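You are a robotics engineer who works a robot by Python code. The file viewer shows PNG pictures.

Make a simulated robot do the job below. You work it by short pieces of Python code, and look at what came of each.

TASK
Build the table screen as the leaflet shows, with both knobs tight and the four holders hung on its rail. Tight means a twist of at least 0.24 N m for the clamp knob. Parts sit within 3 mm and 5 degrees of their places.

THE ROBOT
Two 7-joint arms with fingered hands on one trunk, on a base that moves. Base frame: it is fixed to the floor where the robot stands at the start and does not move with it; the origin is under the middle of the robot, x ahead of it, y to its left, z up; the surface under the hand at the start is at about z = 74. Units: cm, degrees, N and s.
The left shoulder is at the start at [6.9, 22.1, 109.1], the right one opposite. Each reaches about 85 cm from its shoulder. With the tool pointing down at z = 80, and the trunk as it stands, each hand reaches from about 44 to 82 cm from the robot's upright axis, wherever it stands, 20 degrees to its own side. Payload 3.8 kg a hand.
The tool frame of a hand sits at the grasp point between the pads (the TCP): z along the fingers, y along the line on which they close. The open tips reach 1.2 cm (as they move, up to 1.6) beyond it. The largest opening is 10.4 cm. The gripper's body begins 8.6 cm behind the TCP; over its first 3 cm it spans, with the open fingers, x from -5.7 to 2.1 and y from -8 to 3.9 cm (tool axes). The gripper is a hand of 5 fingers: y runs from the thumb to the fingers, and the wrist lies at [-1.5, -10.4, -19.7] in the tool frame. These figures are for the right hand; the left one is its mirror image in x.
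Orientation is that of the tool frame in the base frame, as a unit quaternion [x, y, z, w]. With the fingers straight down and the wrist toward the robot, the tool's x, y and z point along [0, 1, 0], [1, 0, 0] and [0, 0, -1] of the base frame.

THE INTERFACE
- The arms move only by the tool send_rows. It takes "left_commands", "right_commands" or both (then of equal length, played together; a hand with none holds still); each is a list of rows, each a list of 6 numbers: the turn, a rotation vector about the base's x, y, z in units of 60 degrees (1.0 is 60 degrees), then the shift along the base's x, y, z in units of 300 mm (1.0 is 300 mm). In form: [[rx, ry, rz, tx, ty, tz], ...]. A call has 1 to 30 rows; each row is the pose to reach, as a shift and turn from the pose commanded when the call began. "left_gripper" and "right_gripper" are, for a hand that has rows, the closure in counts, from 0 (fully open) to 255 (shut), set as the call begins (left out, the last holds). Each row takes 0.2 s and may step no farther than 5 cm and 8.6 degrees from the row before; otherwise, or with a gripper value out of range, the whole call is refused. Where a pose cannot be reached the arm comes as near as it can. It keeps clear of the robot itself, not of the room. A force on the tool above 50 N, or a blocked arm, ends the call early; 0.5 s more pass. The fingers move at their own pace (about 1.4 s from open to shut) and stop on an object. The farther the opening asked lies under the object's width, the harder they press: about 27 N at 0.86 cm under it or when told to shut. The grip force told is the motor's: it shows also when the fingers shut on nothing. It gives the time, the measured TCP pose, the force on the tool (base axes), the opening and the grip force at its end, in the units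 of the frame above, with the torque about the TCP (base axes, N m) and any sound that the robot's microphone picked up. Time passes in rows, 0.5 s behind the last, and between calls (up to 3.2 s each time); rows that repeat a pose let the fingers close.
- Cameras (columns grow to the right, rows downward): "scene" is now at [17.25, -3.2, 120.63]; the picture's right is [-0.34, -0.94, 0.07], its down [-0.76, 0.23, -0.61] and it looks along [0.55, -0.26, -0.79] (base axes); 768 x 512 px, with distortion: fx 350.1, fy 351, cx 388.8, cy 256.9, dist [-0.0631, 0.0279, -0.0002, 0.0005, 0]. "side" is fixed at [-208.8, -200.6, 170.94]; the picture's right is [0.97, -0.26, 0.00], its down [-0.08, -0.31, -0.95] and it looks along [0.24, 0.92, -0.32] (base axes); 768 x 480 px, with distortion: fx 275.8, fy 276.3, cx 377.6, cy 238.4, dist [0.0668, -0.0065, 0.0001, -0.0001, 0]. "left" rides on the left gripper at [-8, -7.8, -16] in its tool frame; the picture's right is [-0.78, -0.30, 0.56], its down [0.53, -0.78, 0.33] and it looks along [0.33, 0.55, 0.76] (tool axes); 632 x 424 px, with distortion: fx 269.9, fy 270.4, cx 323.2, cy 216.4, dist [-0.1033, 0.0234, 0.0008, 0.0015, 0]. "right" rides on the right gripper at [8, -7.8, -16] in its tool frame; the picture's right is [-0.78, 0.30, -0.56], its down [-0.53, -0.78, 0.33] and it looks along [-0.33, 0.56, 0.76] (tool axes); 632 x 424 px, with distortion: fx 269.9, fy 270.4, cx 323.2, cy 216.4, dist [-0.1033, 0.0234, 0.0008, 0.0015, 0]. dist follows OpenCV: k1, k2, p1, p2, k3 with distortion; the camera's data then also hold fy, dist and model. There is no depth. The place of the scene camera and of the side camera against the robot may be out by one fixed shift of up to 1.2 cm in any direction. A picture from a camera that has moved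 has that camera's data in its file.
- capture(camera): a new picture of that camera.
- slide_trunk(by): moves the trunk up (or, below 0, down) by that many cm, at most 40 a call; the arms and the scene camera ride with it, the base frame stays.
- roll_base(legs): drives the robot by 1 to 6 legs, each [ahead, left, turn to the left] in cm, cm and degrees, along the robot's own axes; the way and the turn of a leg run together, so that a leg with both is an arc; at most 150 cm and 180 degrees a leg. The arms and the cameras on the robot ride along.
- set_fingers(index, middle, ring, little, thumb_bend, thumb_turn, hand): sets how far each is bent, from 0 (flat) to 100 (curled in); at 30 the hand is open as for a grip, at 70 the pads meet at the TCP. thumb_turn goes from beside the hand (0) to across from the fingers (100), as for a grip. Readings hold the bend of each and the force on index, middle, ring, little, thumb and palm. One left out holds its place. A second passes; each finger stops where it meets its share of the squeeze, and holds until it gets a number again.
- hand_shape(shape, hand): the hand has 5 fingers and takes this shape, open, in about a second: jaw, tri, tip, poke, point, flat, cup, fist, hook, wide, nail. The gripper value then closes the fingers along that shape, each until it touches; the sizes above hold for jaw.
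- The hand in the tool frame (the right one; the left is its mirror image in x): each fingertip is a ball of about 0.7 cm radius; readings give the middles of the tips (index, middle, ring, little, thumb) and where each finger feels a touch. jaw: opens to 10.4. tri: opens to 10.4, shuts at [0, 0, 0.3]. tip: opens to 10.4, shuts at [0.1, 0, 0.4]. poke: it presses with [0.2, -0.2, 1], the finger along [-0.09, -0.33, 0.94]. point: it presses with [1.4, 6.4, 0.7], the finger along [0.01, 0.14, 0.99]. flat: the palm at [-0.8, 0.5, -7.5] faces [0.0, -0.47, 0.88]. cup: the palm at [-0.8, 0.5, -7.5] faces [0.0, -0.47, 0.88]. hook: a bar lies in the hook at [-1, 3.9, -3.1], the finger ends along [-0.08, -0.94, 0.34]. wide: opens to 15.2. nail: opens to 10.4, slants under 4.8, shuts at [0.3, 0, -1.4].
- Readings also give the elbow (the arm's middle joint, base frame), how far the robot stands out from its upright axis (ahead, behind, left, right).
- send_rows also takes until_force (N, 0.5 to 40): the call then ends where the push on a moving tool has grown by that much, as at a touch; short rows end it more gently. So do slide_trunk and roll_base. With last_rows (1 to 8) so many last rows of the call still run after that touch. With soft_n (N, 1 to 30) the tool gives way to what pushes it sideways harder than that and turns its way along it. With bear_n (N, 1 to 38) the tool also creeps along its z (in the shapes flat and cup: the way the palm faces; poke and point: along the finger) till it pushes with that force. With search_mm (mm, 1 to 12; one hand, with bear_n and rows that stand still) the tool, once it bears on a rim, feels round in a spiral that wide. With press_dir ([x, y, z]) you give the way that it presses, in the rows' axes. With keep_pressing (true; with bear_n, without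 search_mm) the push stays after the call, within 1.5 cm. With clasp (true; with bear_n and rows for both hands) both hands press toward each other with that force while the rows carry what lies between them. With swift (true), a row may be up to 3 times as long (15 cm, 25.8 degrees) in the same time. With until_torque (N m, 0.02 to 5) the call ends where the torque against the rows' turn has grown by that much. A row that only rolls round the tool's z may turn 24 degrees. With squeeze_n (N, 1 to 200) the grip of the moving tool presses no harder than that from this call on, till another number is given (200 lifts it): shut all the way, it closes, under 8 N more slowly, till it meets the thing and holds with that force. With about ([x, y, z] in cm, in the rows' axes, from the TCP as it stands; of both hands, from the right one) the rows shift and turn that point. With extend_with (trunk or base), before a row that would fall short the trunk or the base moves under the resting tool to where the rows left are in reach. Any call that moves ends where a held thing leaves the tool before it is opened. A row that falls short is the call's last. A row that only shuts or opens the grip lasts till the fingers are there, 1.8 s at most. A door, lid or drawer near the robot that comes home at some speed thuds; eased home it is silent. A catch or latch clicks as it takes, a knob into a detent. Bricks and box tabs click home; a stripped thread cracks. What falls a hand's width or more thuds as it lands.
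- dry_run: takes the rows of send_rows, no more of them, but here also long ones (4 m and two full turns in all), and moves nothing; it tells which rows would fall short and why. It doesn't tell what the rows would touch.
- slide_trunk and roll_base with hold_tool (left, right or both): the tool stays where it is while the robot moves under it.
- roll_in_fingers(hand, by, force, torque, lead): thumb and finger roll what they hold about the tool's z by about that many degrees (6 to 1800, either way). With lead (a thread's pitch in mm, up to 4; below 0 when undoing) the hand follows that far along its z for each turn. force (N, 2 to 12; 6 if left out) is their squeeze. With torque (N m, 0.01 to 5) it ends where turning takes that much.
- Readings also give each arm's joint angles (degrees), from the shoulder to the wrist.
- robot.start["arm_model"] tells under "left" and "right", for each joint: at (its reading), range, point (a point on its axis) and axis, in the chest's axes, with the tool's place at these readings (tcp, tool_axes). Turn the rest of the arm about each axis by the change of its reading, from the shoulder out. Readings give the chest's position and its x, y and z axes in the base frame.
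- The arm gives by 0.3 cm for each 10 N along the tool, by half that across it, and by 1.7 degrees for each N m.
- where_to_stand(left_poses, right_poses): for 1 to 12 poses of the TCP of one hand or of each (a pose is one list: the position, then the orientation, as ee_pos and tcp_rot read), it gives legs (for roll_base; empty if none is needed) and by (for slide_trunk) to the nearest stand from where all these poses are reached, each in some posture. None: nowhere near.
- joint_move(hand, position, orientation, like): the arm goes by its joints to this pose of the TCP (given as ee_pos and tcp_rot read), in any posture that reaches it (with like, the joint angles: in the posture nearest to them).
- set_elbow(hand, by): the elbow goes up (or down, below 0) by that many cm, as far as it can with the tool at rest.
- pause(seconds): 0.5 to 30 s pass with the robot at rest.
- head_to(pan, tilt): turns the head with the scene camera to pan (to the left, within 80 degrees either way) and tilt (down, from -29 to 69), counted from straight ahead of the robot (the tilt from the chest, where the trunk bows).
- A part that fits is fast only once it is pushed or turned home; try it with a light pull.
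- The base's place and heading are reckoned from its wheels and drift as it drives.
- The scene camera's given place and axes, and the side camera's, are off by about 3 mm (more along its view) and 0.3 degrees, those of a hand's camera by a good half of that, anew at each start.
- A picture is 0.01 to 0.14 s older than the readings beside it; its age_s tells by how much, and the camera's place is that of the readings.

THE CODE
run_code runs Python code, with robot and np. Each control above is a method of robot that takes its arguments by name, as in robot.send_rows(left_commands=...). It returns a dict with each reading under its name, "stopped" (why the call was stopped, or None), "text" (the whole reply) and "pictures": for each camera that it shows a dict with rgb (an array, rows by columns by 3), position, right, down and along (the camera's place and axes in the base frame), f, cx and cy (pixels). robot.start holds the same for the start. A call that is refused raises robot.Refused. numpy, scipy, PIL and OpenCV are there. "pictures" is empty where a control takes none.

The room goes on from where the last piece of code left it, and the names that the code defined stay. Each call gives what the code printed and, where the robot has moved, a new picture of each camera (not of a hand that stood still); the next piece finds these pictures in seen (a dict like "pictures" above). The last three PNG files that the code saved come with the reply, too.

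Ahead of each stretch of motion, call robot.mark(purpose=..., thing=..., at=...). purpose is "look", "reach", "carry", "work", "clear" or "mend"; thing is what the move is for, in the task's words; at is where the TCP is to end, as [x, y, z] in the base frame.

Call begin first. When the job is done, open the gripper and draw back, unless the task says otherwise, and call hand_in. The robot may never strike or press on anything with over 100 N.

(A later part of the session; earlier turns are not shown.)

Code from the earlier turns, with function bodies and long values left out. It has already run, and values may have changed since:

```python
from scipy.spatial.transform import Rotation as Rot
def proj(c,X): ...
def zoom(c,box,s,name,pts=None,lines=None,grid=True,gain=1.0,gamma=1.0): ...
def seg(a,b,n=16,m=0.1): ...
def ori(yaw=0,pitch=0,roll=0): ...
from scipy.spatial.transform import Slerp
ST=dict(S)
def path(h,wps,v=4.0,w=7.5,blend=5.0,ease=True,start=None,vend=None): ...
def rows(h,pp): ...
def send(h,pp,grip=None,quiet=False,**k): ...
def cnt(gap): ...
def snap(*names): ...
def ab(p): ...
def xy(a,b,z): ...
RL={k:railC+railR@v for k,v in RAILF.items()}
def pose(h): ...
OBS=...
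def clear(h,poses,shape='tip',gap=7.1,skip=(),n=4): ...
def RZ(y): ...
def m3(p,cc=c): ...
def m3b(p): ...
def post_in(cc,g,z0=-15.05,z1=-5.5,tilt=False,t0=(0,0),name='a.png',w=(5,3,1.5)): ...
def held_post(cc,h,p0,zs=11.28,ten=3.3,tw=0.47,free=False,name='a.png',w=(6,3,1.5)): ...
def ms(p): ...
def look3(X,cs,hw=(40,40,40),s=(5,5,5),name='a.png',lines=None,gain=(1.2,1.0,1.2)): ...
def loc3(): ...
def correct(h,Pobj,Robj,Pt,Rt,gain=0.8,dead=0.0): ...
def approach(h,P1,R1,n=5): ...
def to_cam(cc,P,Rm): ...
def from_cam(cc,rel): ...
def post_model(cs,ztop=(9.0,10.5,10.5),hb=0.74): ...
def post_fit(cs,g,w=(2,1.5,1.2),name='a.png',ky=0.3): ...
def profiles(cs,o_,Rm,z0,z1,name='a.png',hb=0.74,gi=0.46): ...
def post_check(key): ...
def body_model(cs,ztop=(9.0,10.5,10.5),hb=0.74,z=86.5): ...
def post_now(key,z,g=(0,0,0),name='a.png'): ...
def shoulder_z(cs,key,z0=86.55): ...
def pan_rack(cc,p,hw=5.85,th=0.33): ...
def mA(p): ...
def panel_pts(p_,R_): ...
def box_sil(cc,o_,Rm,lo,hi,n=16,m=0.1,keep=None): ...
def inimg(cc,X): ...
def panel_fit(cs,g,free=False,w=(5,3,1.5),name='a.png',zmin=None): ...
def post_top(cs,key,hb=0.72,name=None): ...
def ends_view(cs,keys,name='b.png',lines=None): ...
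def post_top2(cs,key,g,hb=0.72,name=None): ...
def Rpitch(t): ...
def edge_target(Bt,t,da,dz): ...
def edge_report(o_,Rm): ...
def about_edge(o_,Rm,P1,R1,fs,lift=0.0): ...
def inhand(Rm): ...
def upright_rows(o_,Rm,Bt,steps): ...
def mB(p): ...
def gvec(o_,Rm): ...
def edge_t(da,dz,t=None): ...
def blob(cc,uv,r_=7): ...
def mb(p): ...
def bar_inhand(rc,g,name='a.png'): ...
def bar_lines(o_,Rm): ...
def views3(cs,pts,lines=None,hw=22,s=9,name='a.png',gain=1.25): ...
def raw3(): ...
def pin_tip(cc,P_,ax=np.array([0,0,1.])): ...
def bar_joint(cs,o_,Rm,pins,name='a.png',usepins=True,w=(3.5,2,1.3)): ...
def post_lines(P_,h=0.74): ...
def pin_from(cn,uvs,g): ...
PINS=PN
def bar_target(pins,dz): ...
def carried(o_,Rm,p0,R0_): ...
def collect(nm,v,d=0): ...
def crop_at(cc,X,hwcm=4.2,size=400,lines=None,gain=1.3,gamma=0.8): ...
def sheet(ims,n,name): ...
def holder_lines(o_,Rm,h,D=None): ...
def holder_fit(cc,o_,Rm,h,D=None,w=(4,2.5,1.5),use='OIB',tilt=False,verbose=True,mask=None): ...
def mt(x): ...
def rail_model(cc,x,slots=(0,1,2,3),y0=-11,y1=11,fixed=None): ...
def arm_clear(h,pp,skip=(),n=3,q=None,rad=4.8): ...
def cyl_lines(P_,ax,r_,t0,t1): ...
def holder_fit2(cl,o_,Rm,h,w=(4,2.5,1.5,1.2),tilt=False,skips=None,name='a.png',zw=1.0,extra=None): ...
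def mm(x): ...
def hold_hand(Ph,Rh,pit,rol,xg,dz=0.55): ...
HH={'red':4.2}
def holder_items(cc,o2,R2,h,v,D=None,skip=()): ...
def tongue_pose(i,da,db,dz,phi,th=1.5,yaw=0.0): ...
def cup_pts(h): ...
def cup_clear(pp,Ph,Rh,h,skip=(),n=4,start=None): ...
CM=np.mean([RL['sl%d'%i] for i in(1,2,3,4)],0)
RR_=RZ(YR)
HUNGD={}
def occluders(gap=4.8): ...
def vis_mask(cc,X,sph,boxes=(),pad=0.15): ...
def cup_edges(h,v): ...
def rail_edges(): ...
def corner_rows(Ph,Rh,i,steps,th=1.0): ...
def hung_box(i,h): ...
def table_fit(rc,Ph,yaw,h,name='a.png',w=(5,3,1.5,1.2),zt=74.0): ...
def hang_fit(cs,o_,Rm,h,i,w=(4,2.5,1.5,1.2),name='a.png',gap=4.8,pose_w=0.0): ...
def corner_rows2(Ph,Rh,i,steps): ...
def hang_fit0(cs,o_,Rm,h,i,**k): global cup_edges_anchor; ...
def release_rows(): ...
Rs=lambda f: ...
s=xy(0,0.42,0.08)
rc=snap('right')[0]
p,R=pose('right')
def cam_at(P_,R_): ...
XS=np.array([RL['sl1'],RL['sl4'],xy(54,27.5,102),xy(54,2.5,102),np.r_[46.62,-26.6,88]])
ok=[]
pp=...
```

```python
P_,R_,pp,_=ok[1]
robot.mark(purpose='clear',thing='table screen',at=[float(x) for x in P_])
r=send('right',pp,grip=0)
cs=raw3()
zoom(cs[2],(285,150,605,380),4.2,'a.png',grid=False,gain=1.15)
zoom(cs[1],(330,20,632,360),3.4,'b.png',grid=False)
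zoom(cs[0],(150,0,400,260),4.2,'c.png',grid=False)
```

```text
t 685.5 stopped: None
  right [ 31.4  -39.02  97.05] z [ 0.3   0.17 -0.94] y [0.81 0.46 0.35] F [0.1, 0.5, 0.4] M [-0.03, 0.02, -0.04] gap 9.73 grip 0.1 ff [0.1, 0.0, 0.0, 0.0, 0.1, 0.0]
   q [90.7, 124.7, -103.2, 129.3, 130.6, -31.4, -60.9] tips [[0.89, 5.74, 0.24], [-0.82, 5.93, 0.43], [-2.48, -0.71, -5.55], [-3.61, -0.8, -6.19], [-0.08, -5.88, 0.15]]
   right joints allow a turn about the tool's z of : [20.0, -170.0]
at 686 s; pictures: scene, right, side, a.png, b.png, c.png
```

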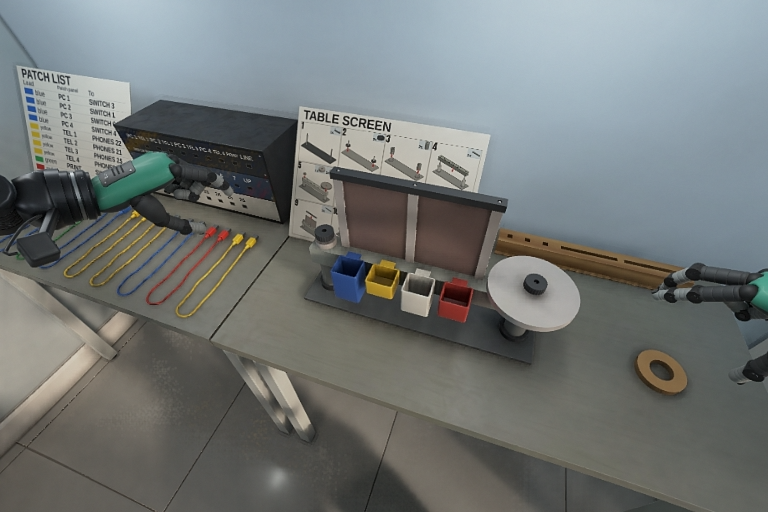

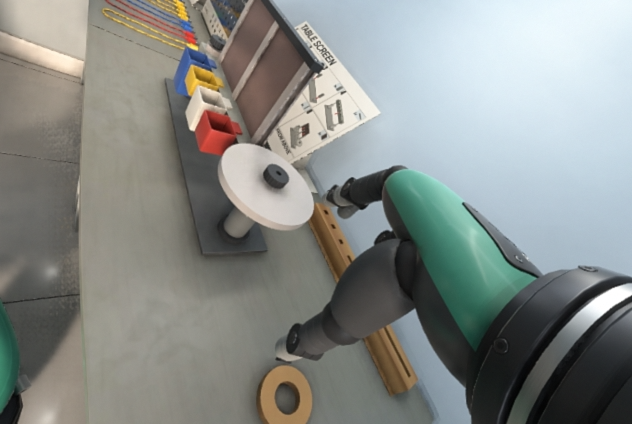

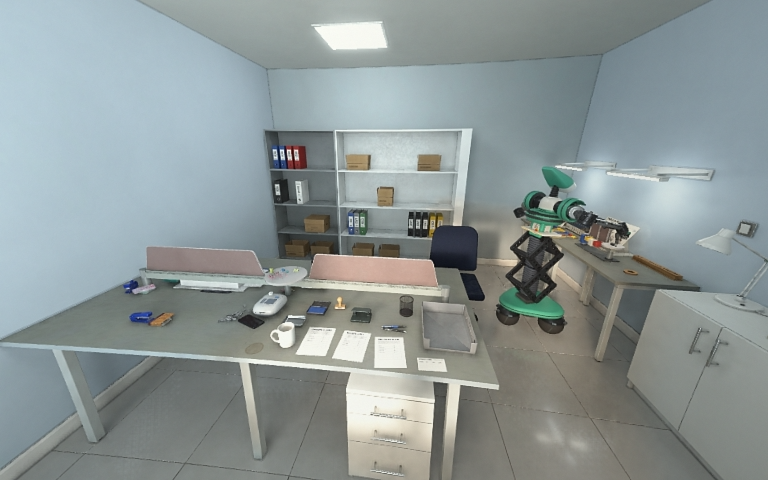

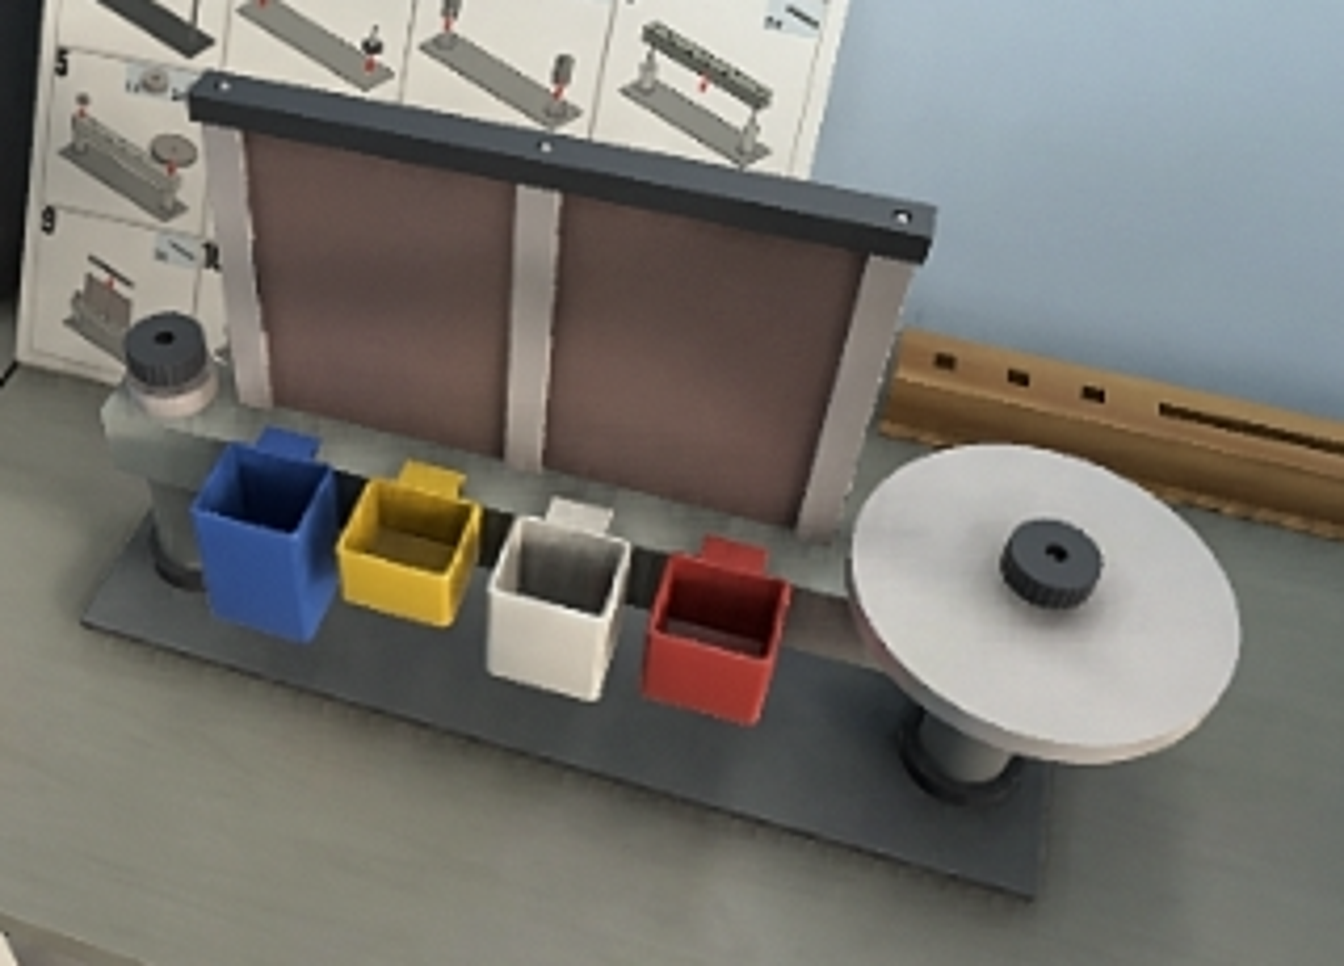

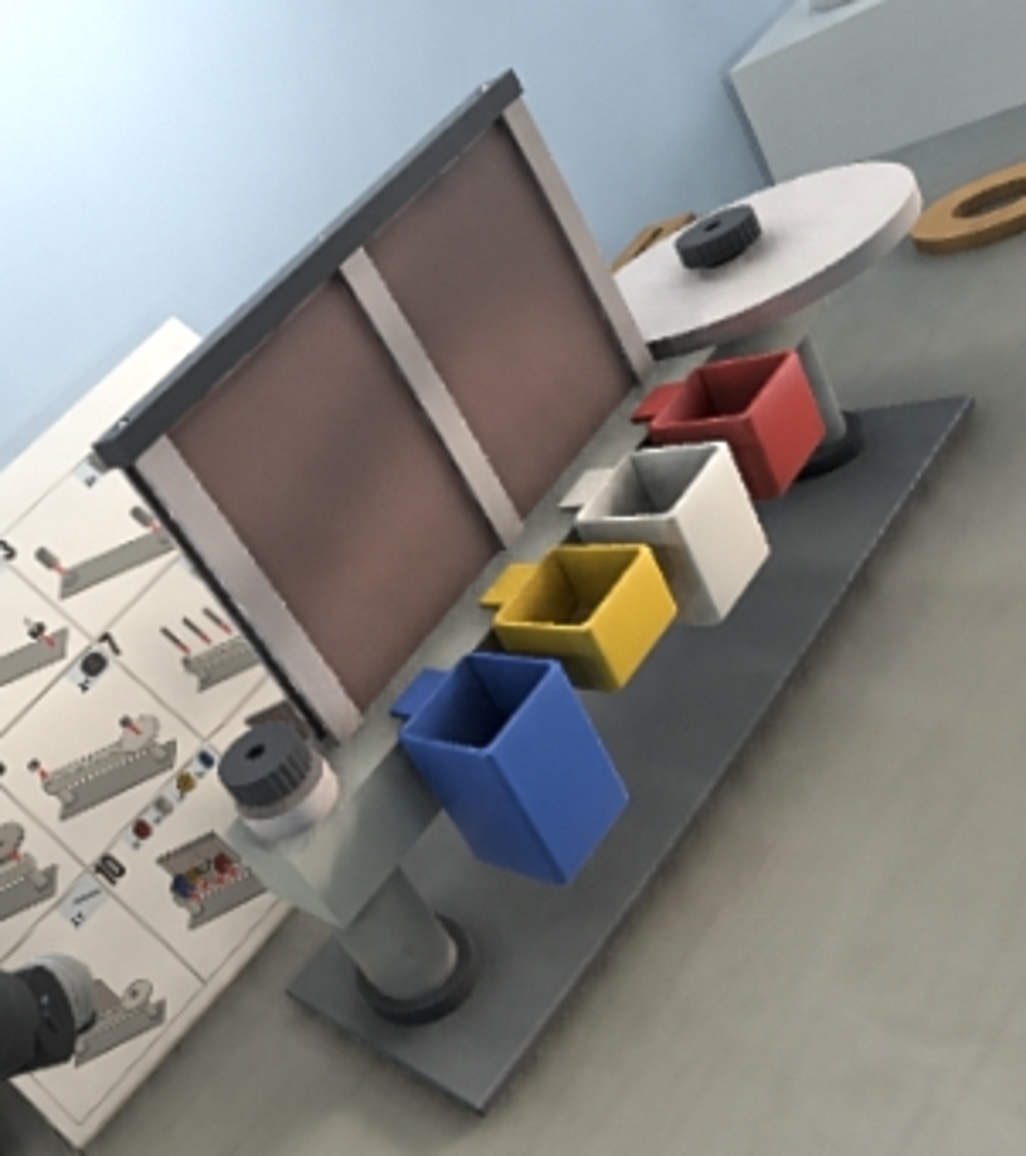

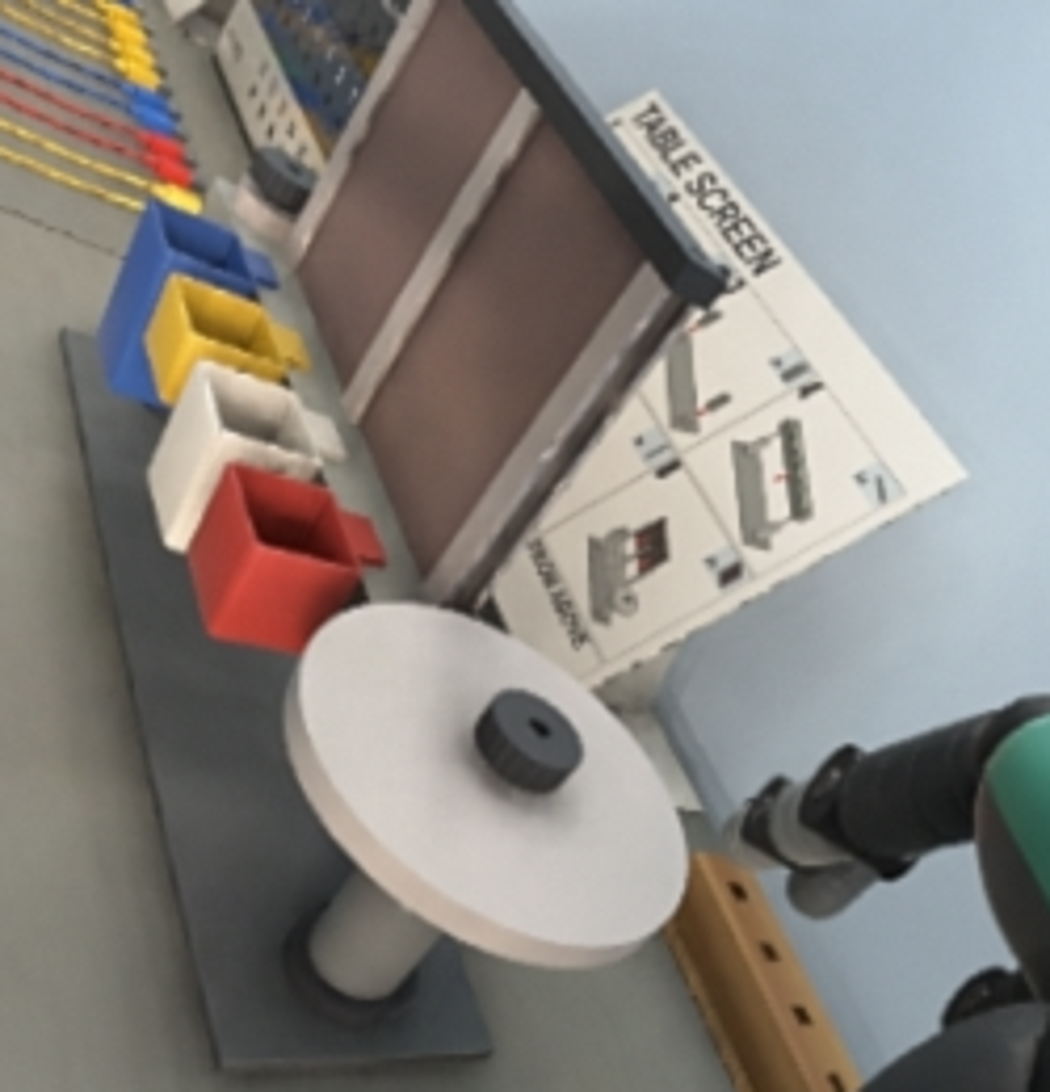

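```python
ALL=dict(HUNGD)
for i,nm in zip((1,2,3,4),('blue','yellow','white','red')):
    HUNGD.clear(); HUNGD.update({k:v for k,v in ALL.items() if k!=i})
    _re=rail_edges
    def rail_edges(): return [],CM+seg([-.89,-14,0],[-.89,14,0],50,0)@RR_.T
    print(nm,end=' '); o2,R2,cn=hang_fit(cs,*tongue_pose(i,0.04,-0.03,-1.56,0,-0.5),HH[nm],i,w=(2.5,1.5,1.2),gap=9.7,name=None,anchors=(0,1,2))
    rail_edges=_re
HUNGD.clear(); HUNGD.update(ALL)
# brackets on the rail, and the bar on the posts
ims=[crop_at(cs[1],RL['sl%d'%i]+[0,0,0.2],hwcm=2.6,size=330,gain=1.15) for i in(1,2,3,4)]+[crop_at(cs[0],RL['sl%d'%i]+[0,0,0.2],hwcm=2.6,size=330,gain=1.2) for i in(1,2,3,4)]
ims+=[crop_at(cs[1],P_+[0,0,0.3],hwcm=2.6,size=330,gain=1.1) for P_ in PINS]+[crop_at(cs[0],PINS[2]+[0,0,0.3],hwcm=2.6,size=330,gain=1.2)]
sheet(ims,4,'a.png')
print('left hand',pose('left')[0],ST['left_finger_gap'],ST['left_finger forces'],clear('left',[pose('left')],'tip',5.5,n=2))
```

```text
blue tongue corner R (da,db,dz) [ 0.09  0.09 -1.58] L [ 0.09  0.09 -1.58] roll,pitch,yaw [-0.1 -0.6 -0. ] cams [ 0.36 -0.08  0.29  0.23  0.99 -0.01  0.21  0.24  0.08 -0.05  0.06 -0.21  0.09  0.02  0.12  0.04  0.08 -0.07]
yellow tongue corner R (da,db,dz) [ 0.04 -0.02 -1.51] L [ 0.03 -0.02 -1.51] roll,pitch,yaw [ 0.1 -1.1  0.4] cams [ 0.36 -0.13  0.37  0.18  1.01  0.05  0.14  0.03  0.12  0.08  0.14 -0.05  0.28  0.01  0.1   0.01  0.22 -0.07]
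white tongue corner R (da,db,dz) [ 0.04  0.01 -1.51] L [ 0.02  0.01 -1.5 ] roll,pitch,yaw [ 0.3 -0.6  0.4] cams [ 0.38 -0.09  0.37  0.2   1.06  0.01  0.26  0.04  0.12  0.05  0.27 -0.13  0.25  0.02  0.1   0.01  0.19 -0.07]
red tongue corner R (da,db,dz) [ 0.13 -0.01 -1.65] L [ 0.1  -0.01 -1.66] roll,pitch,yaw [-0.2 -0.2  0.8] cams [ 0.35 -0.33  0.33  0.32  1.03  0.11  0.21 -0.04  0.14  0.15  0.24 -0.05  0.23  0.02  0.2   0.01  0.23 -0.08]
left hand [ 53.94  23.45 101.04] 5.48 [0.0, 0.0, 0.0, 0.1, 0.0, 0.0] [('topbar', (14.9, 9)), ('P1', (15.3, 9))]
at 686 s; pictures: a.png
```

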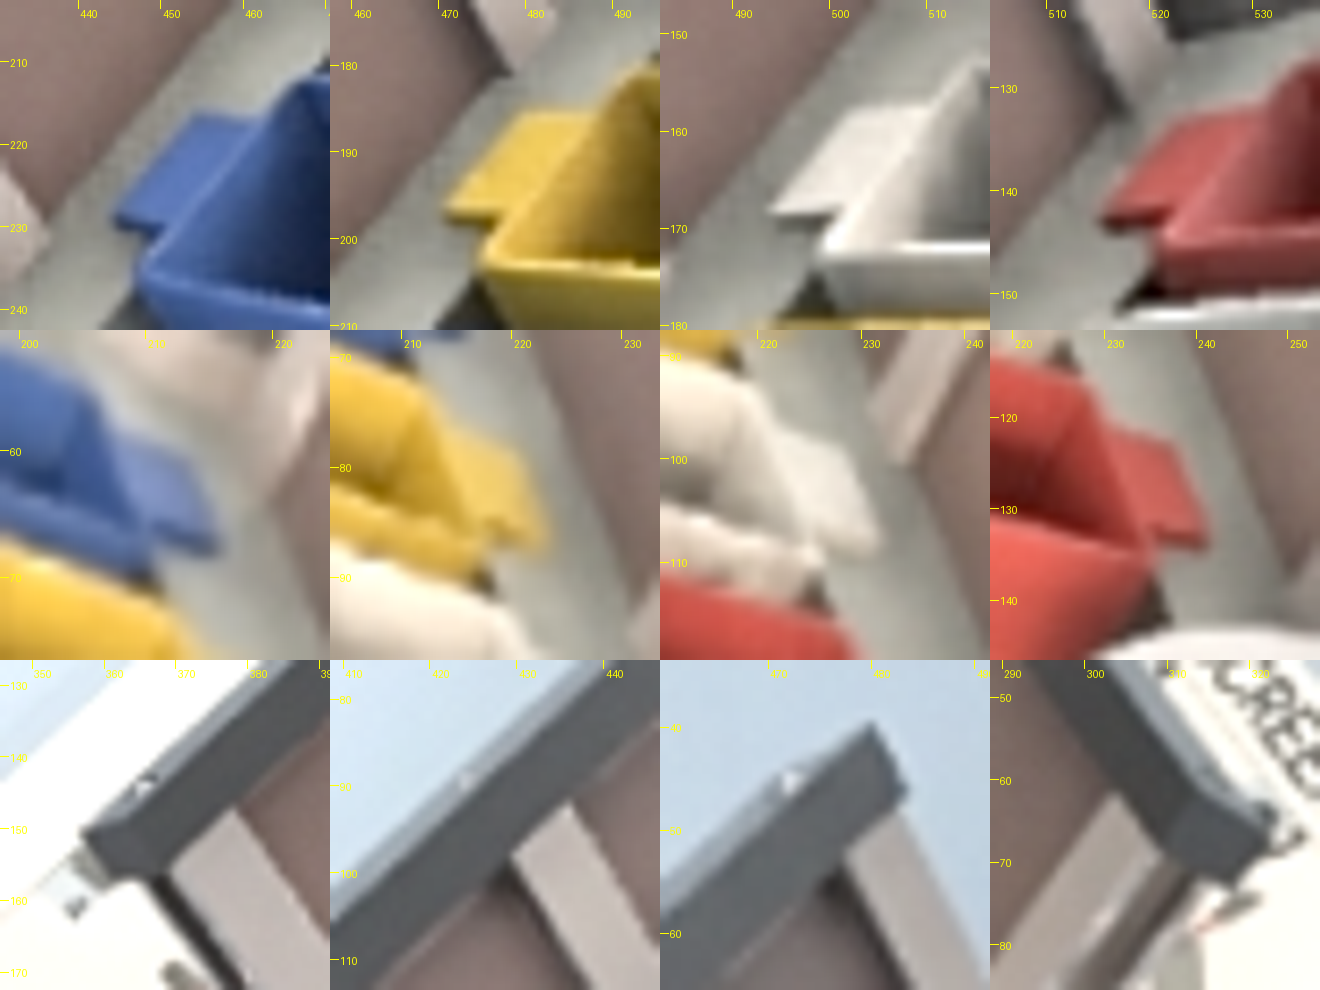

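Request:
hand_in()

```text
Handed in.
```

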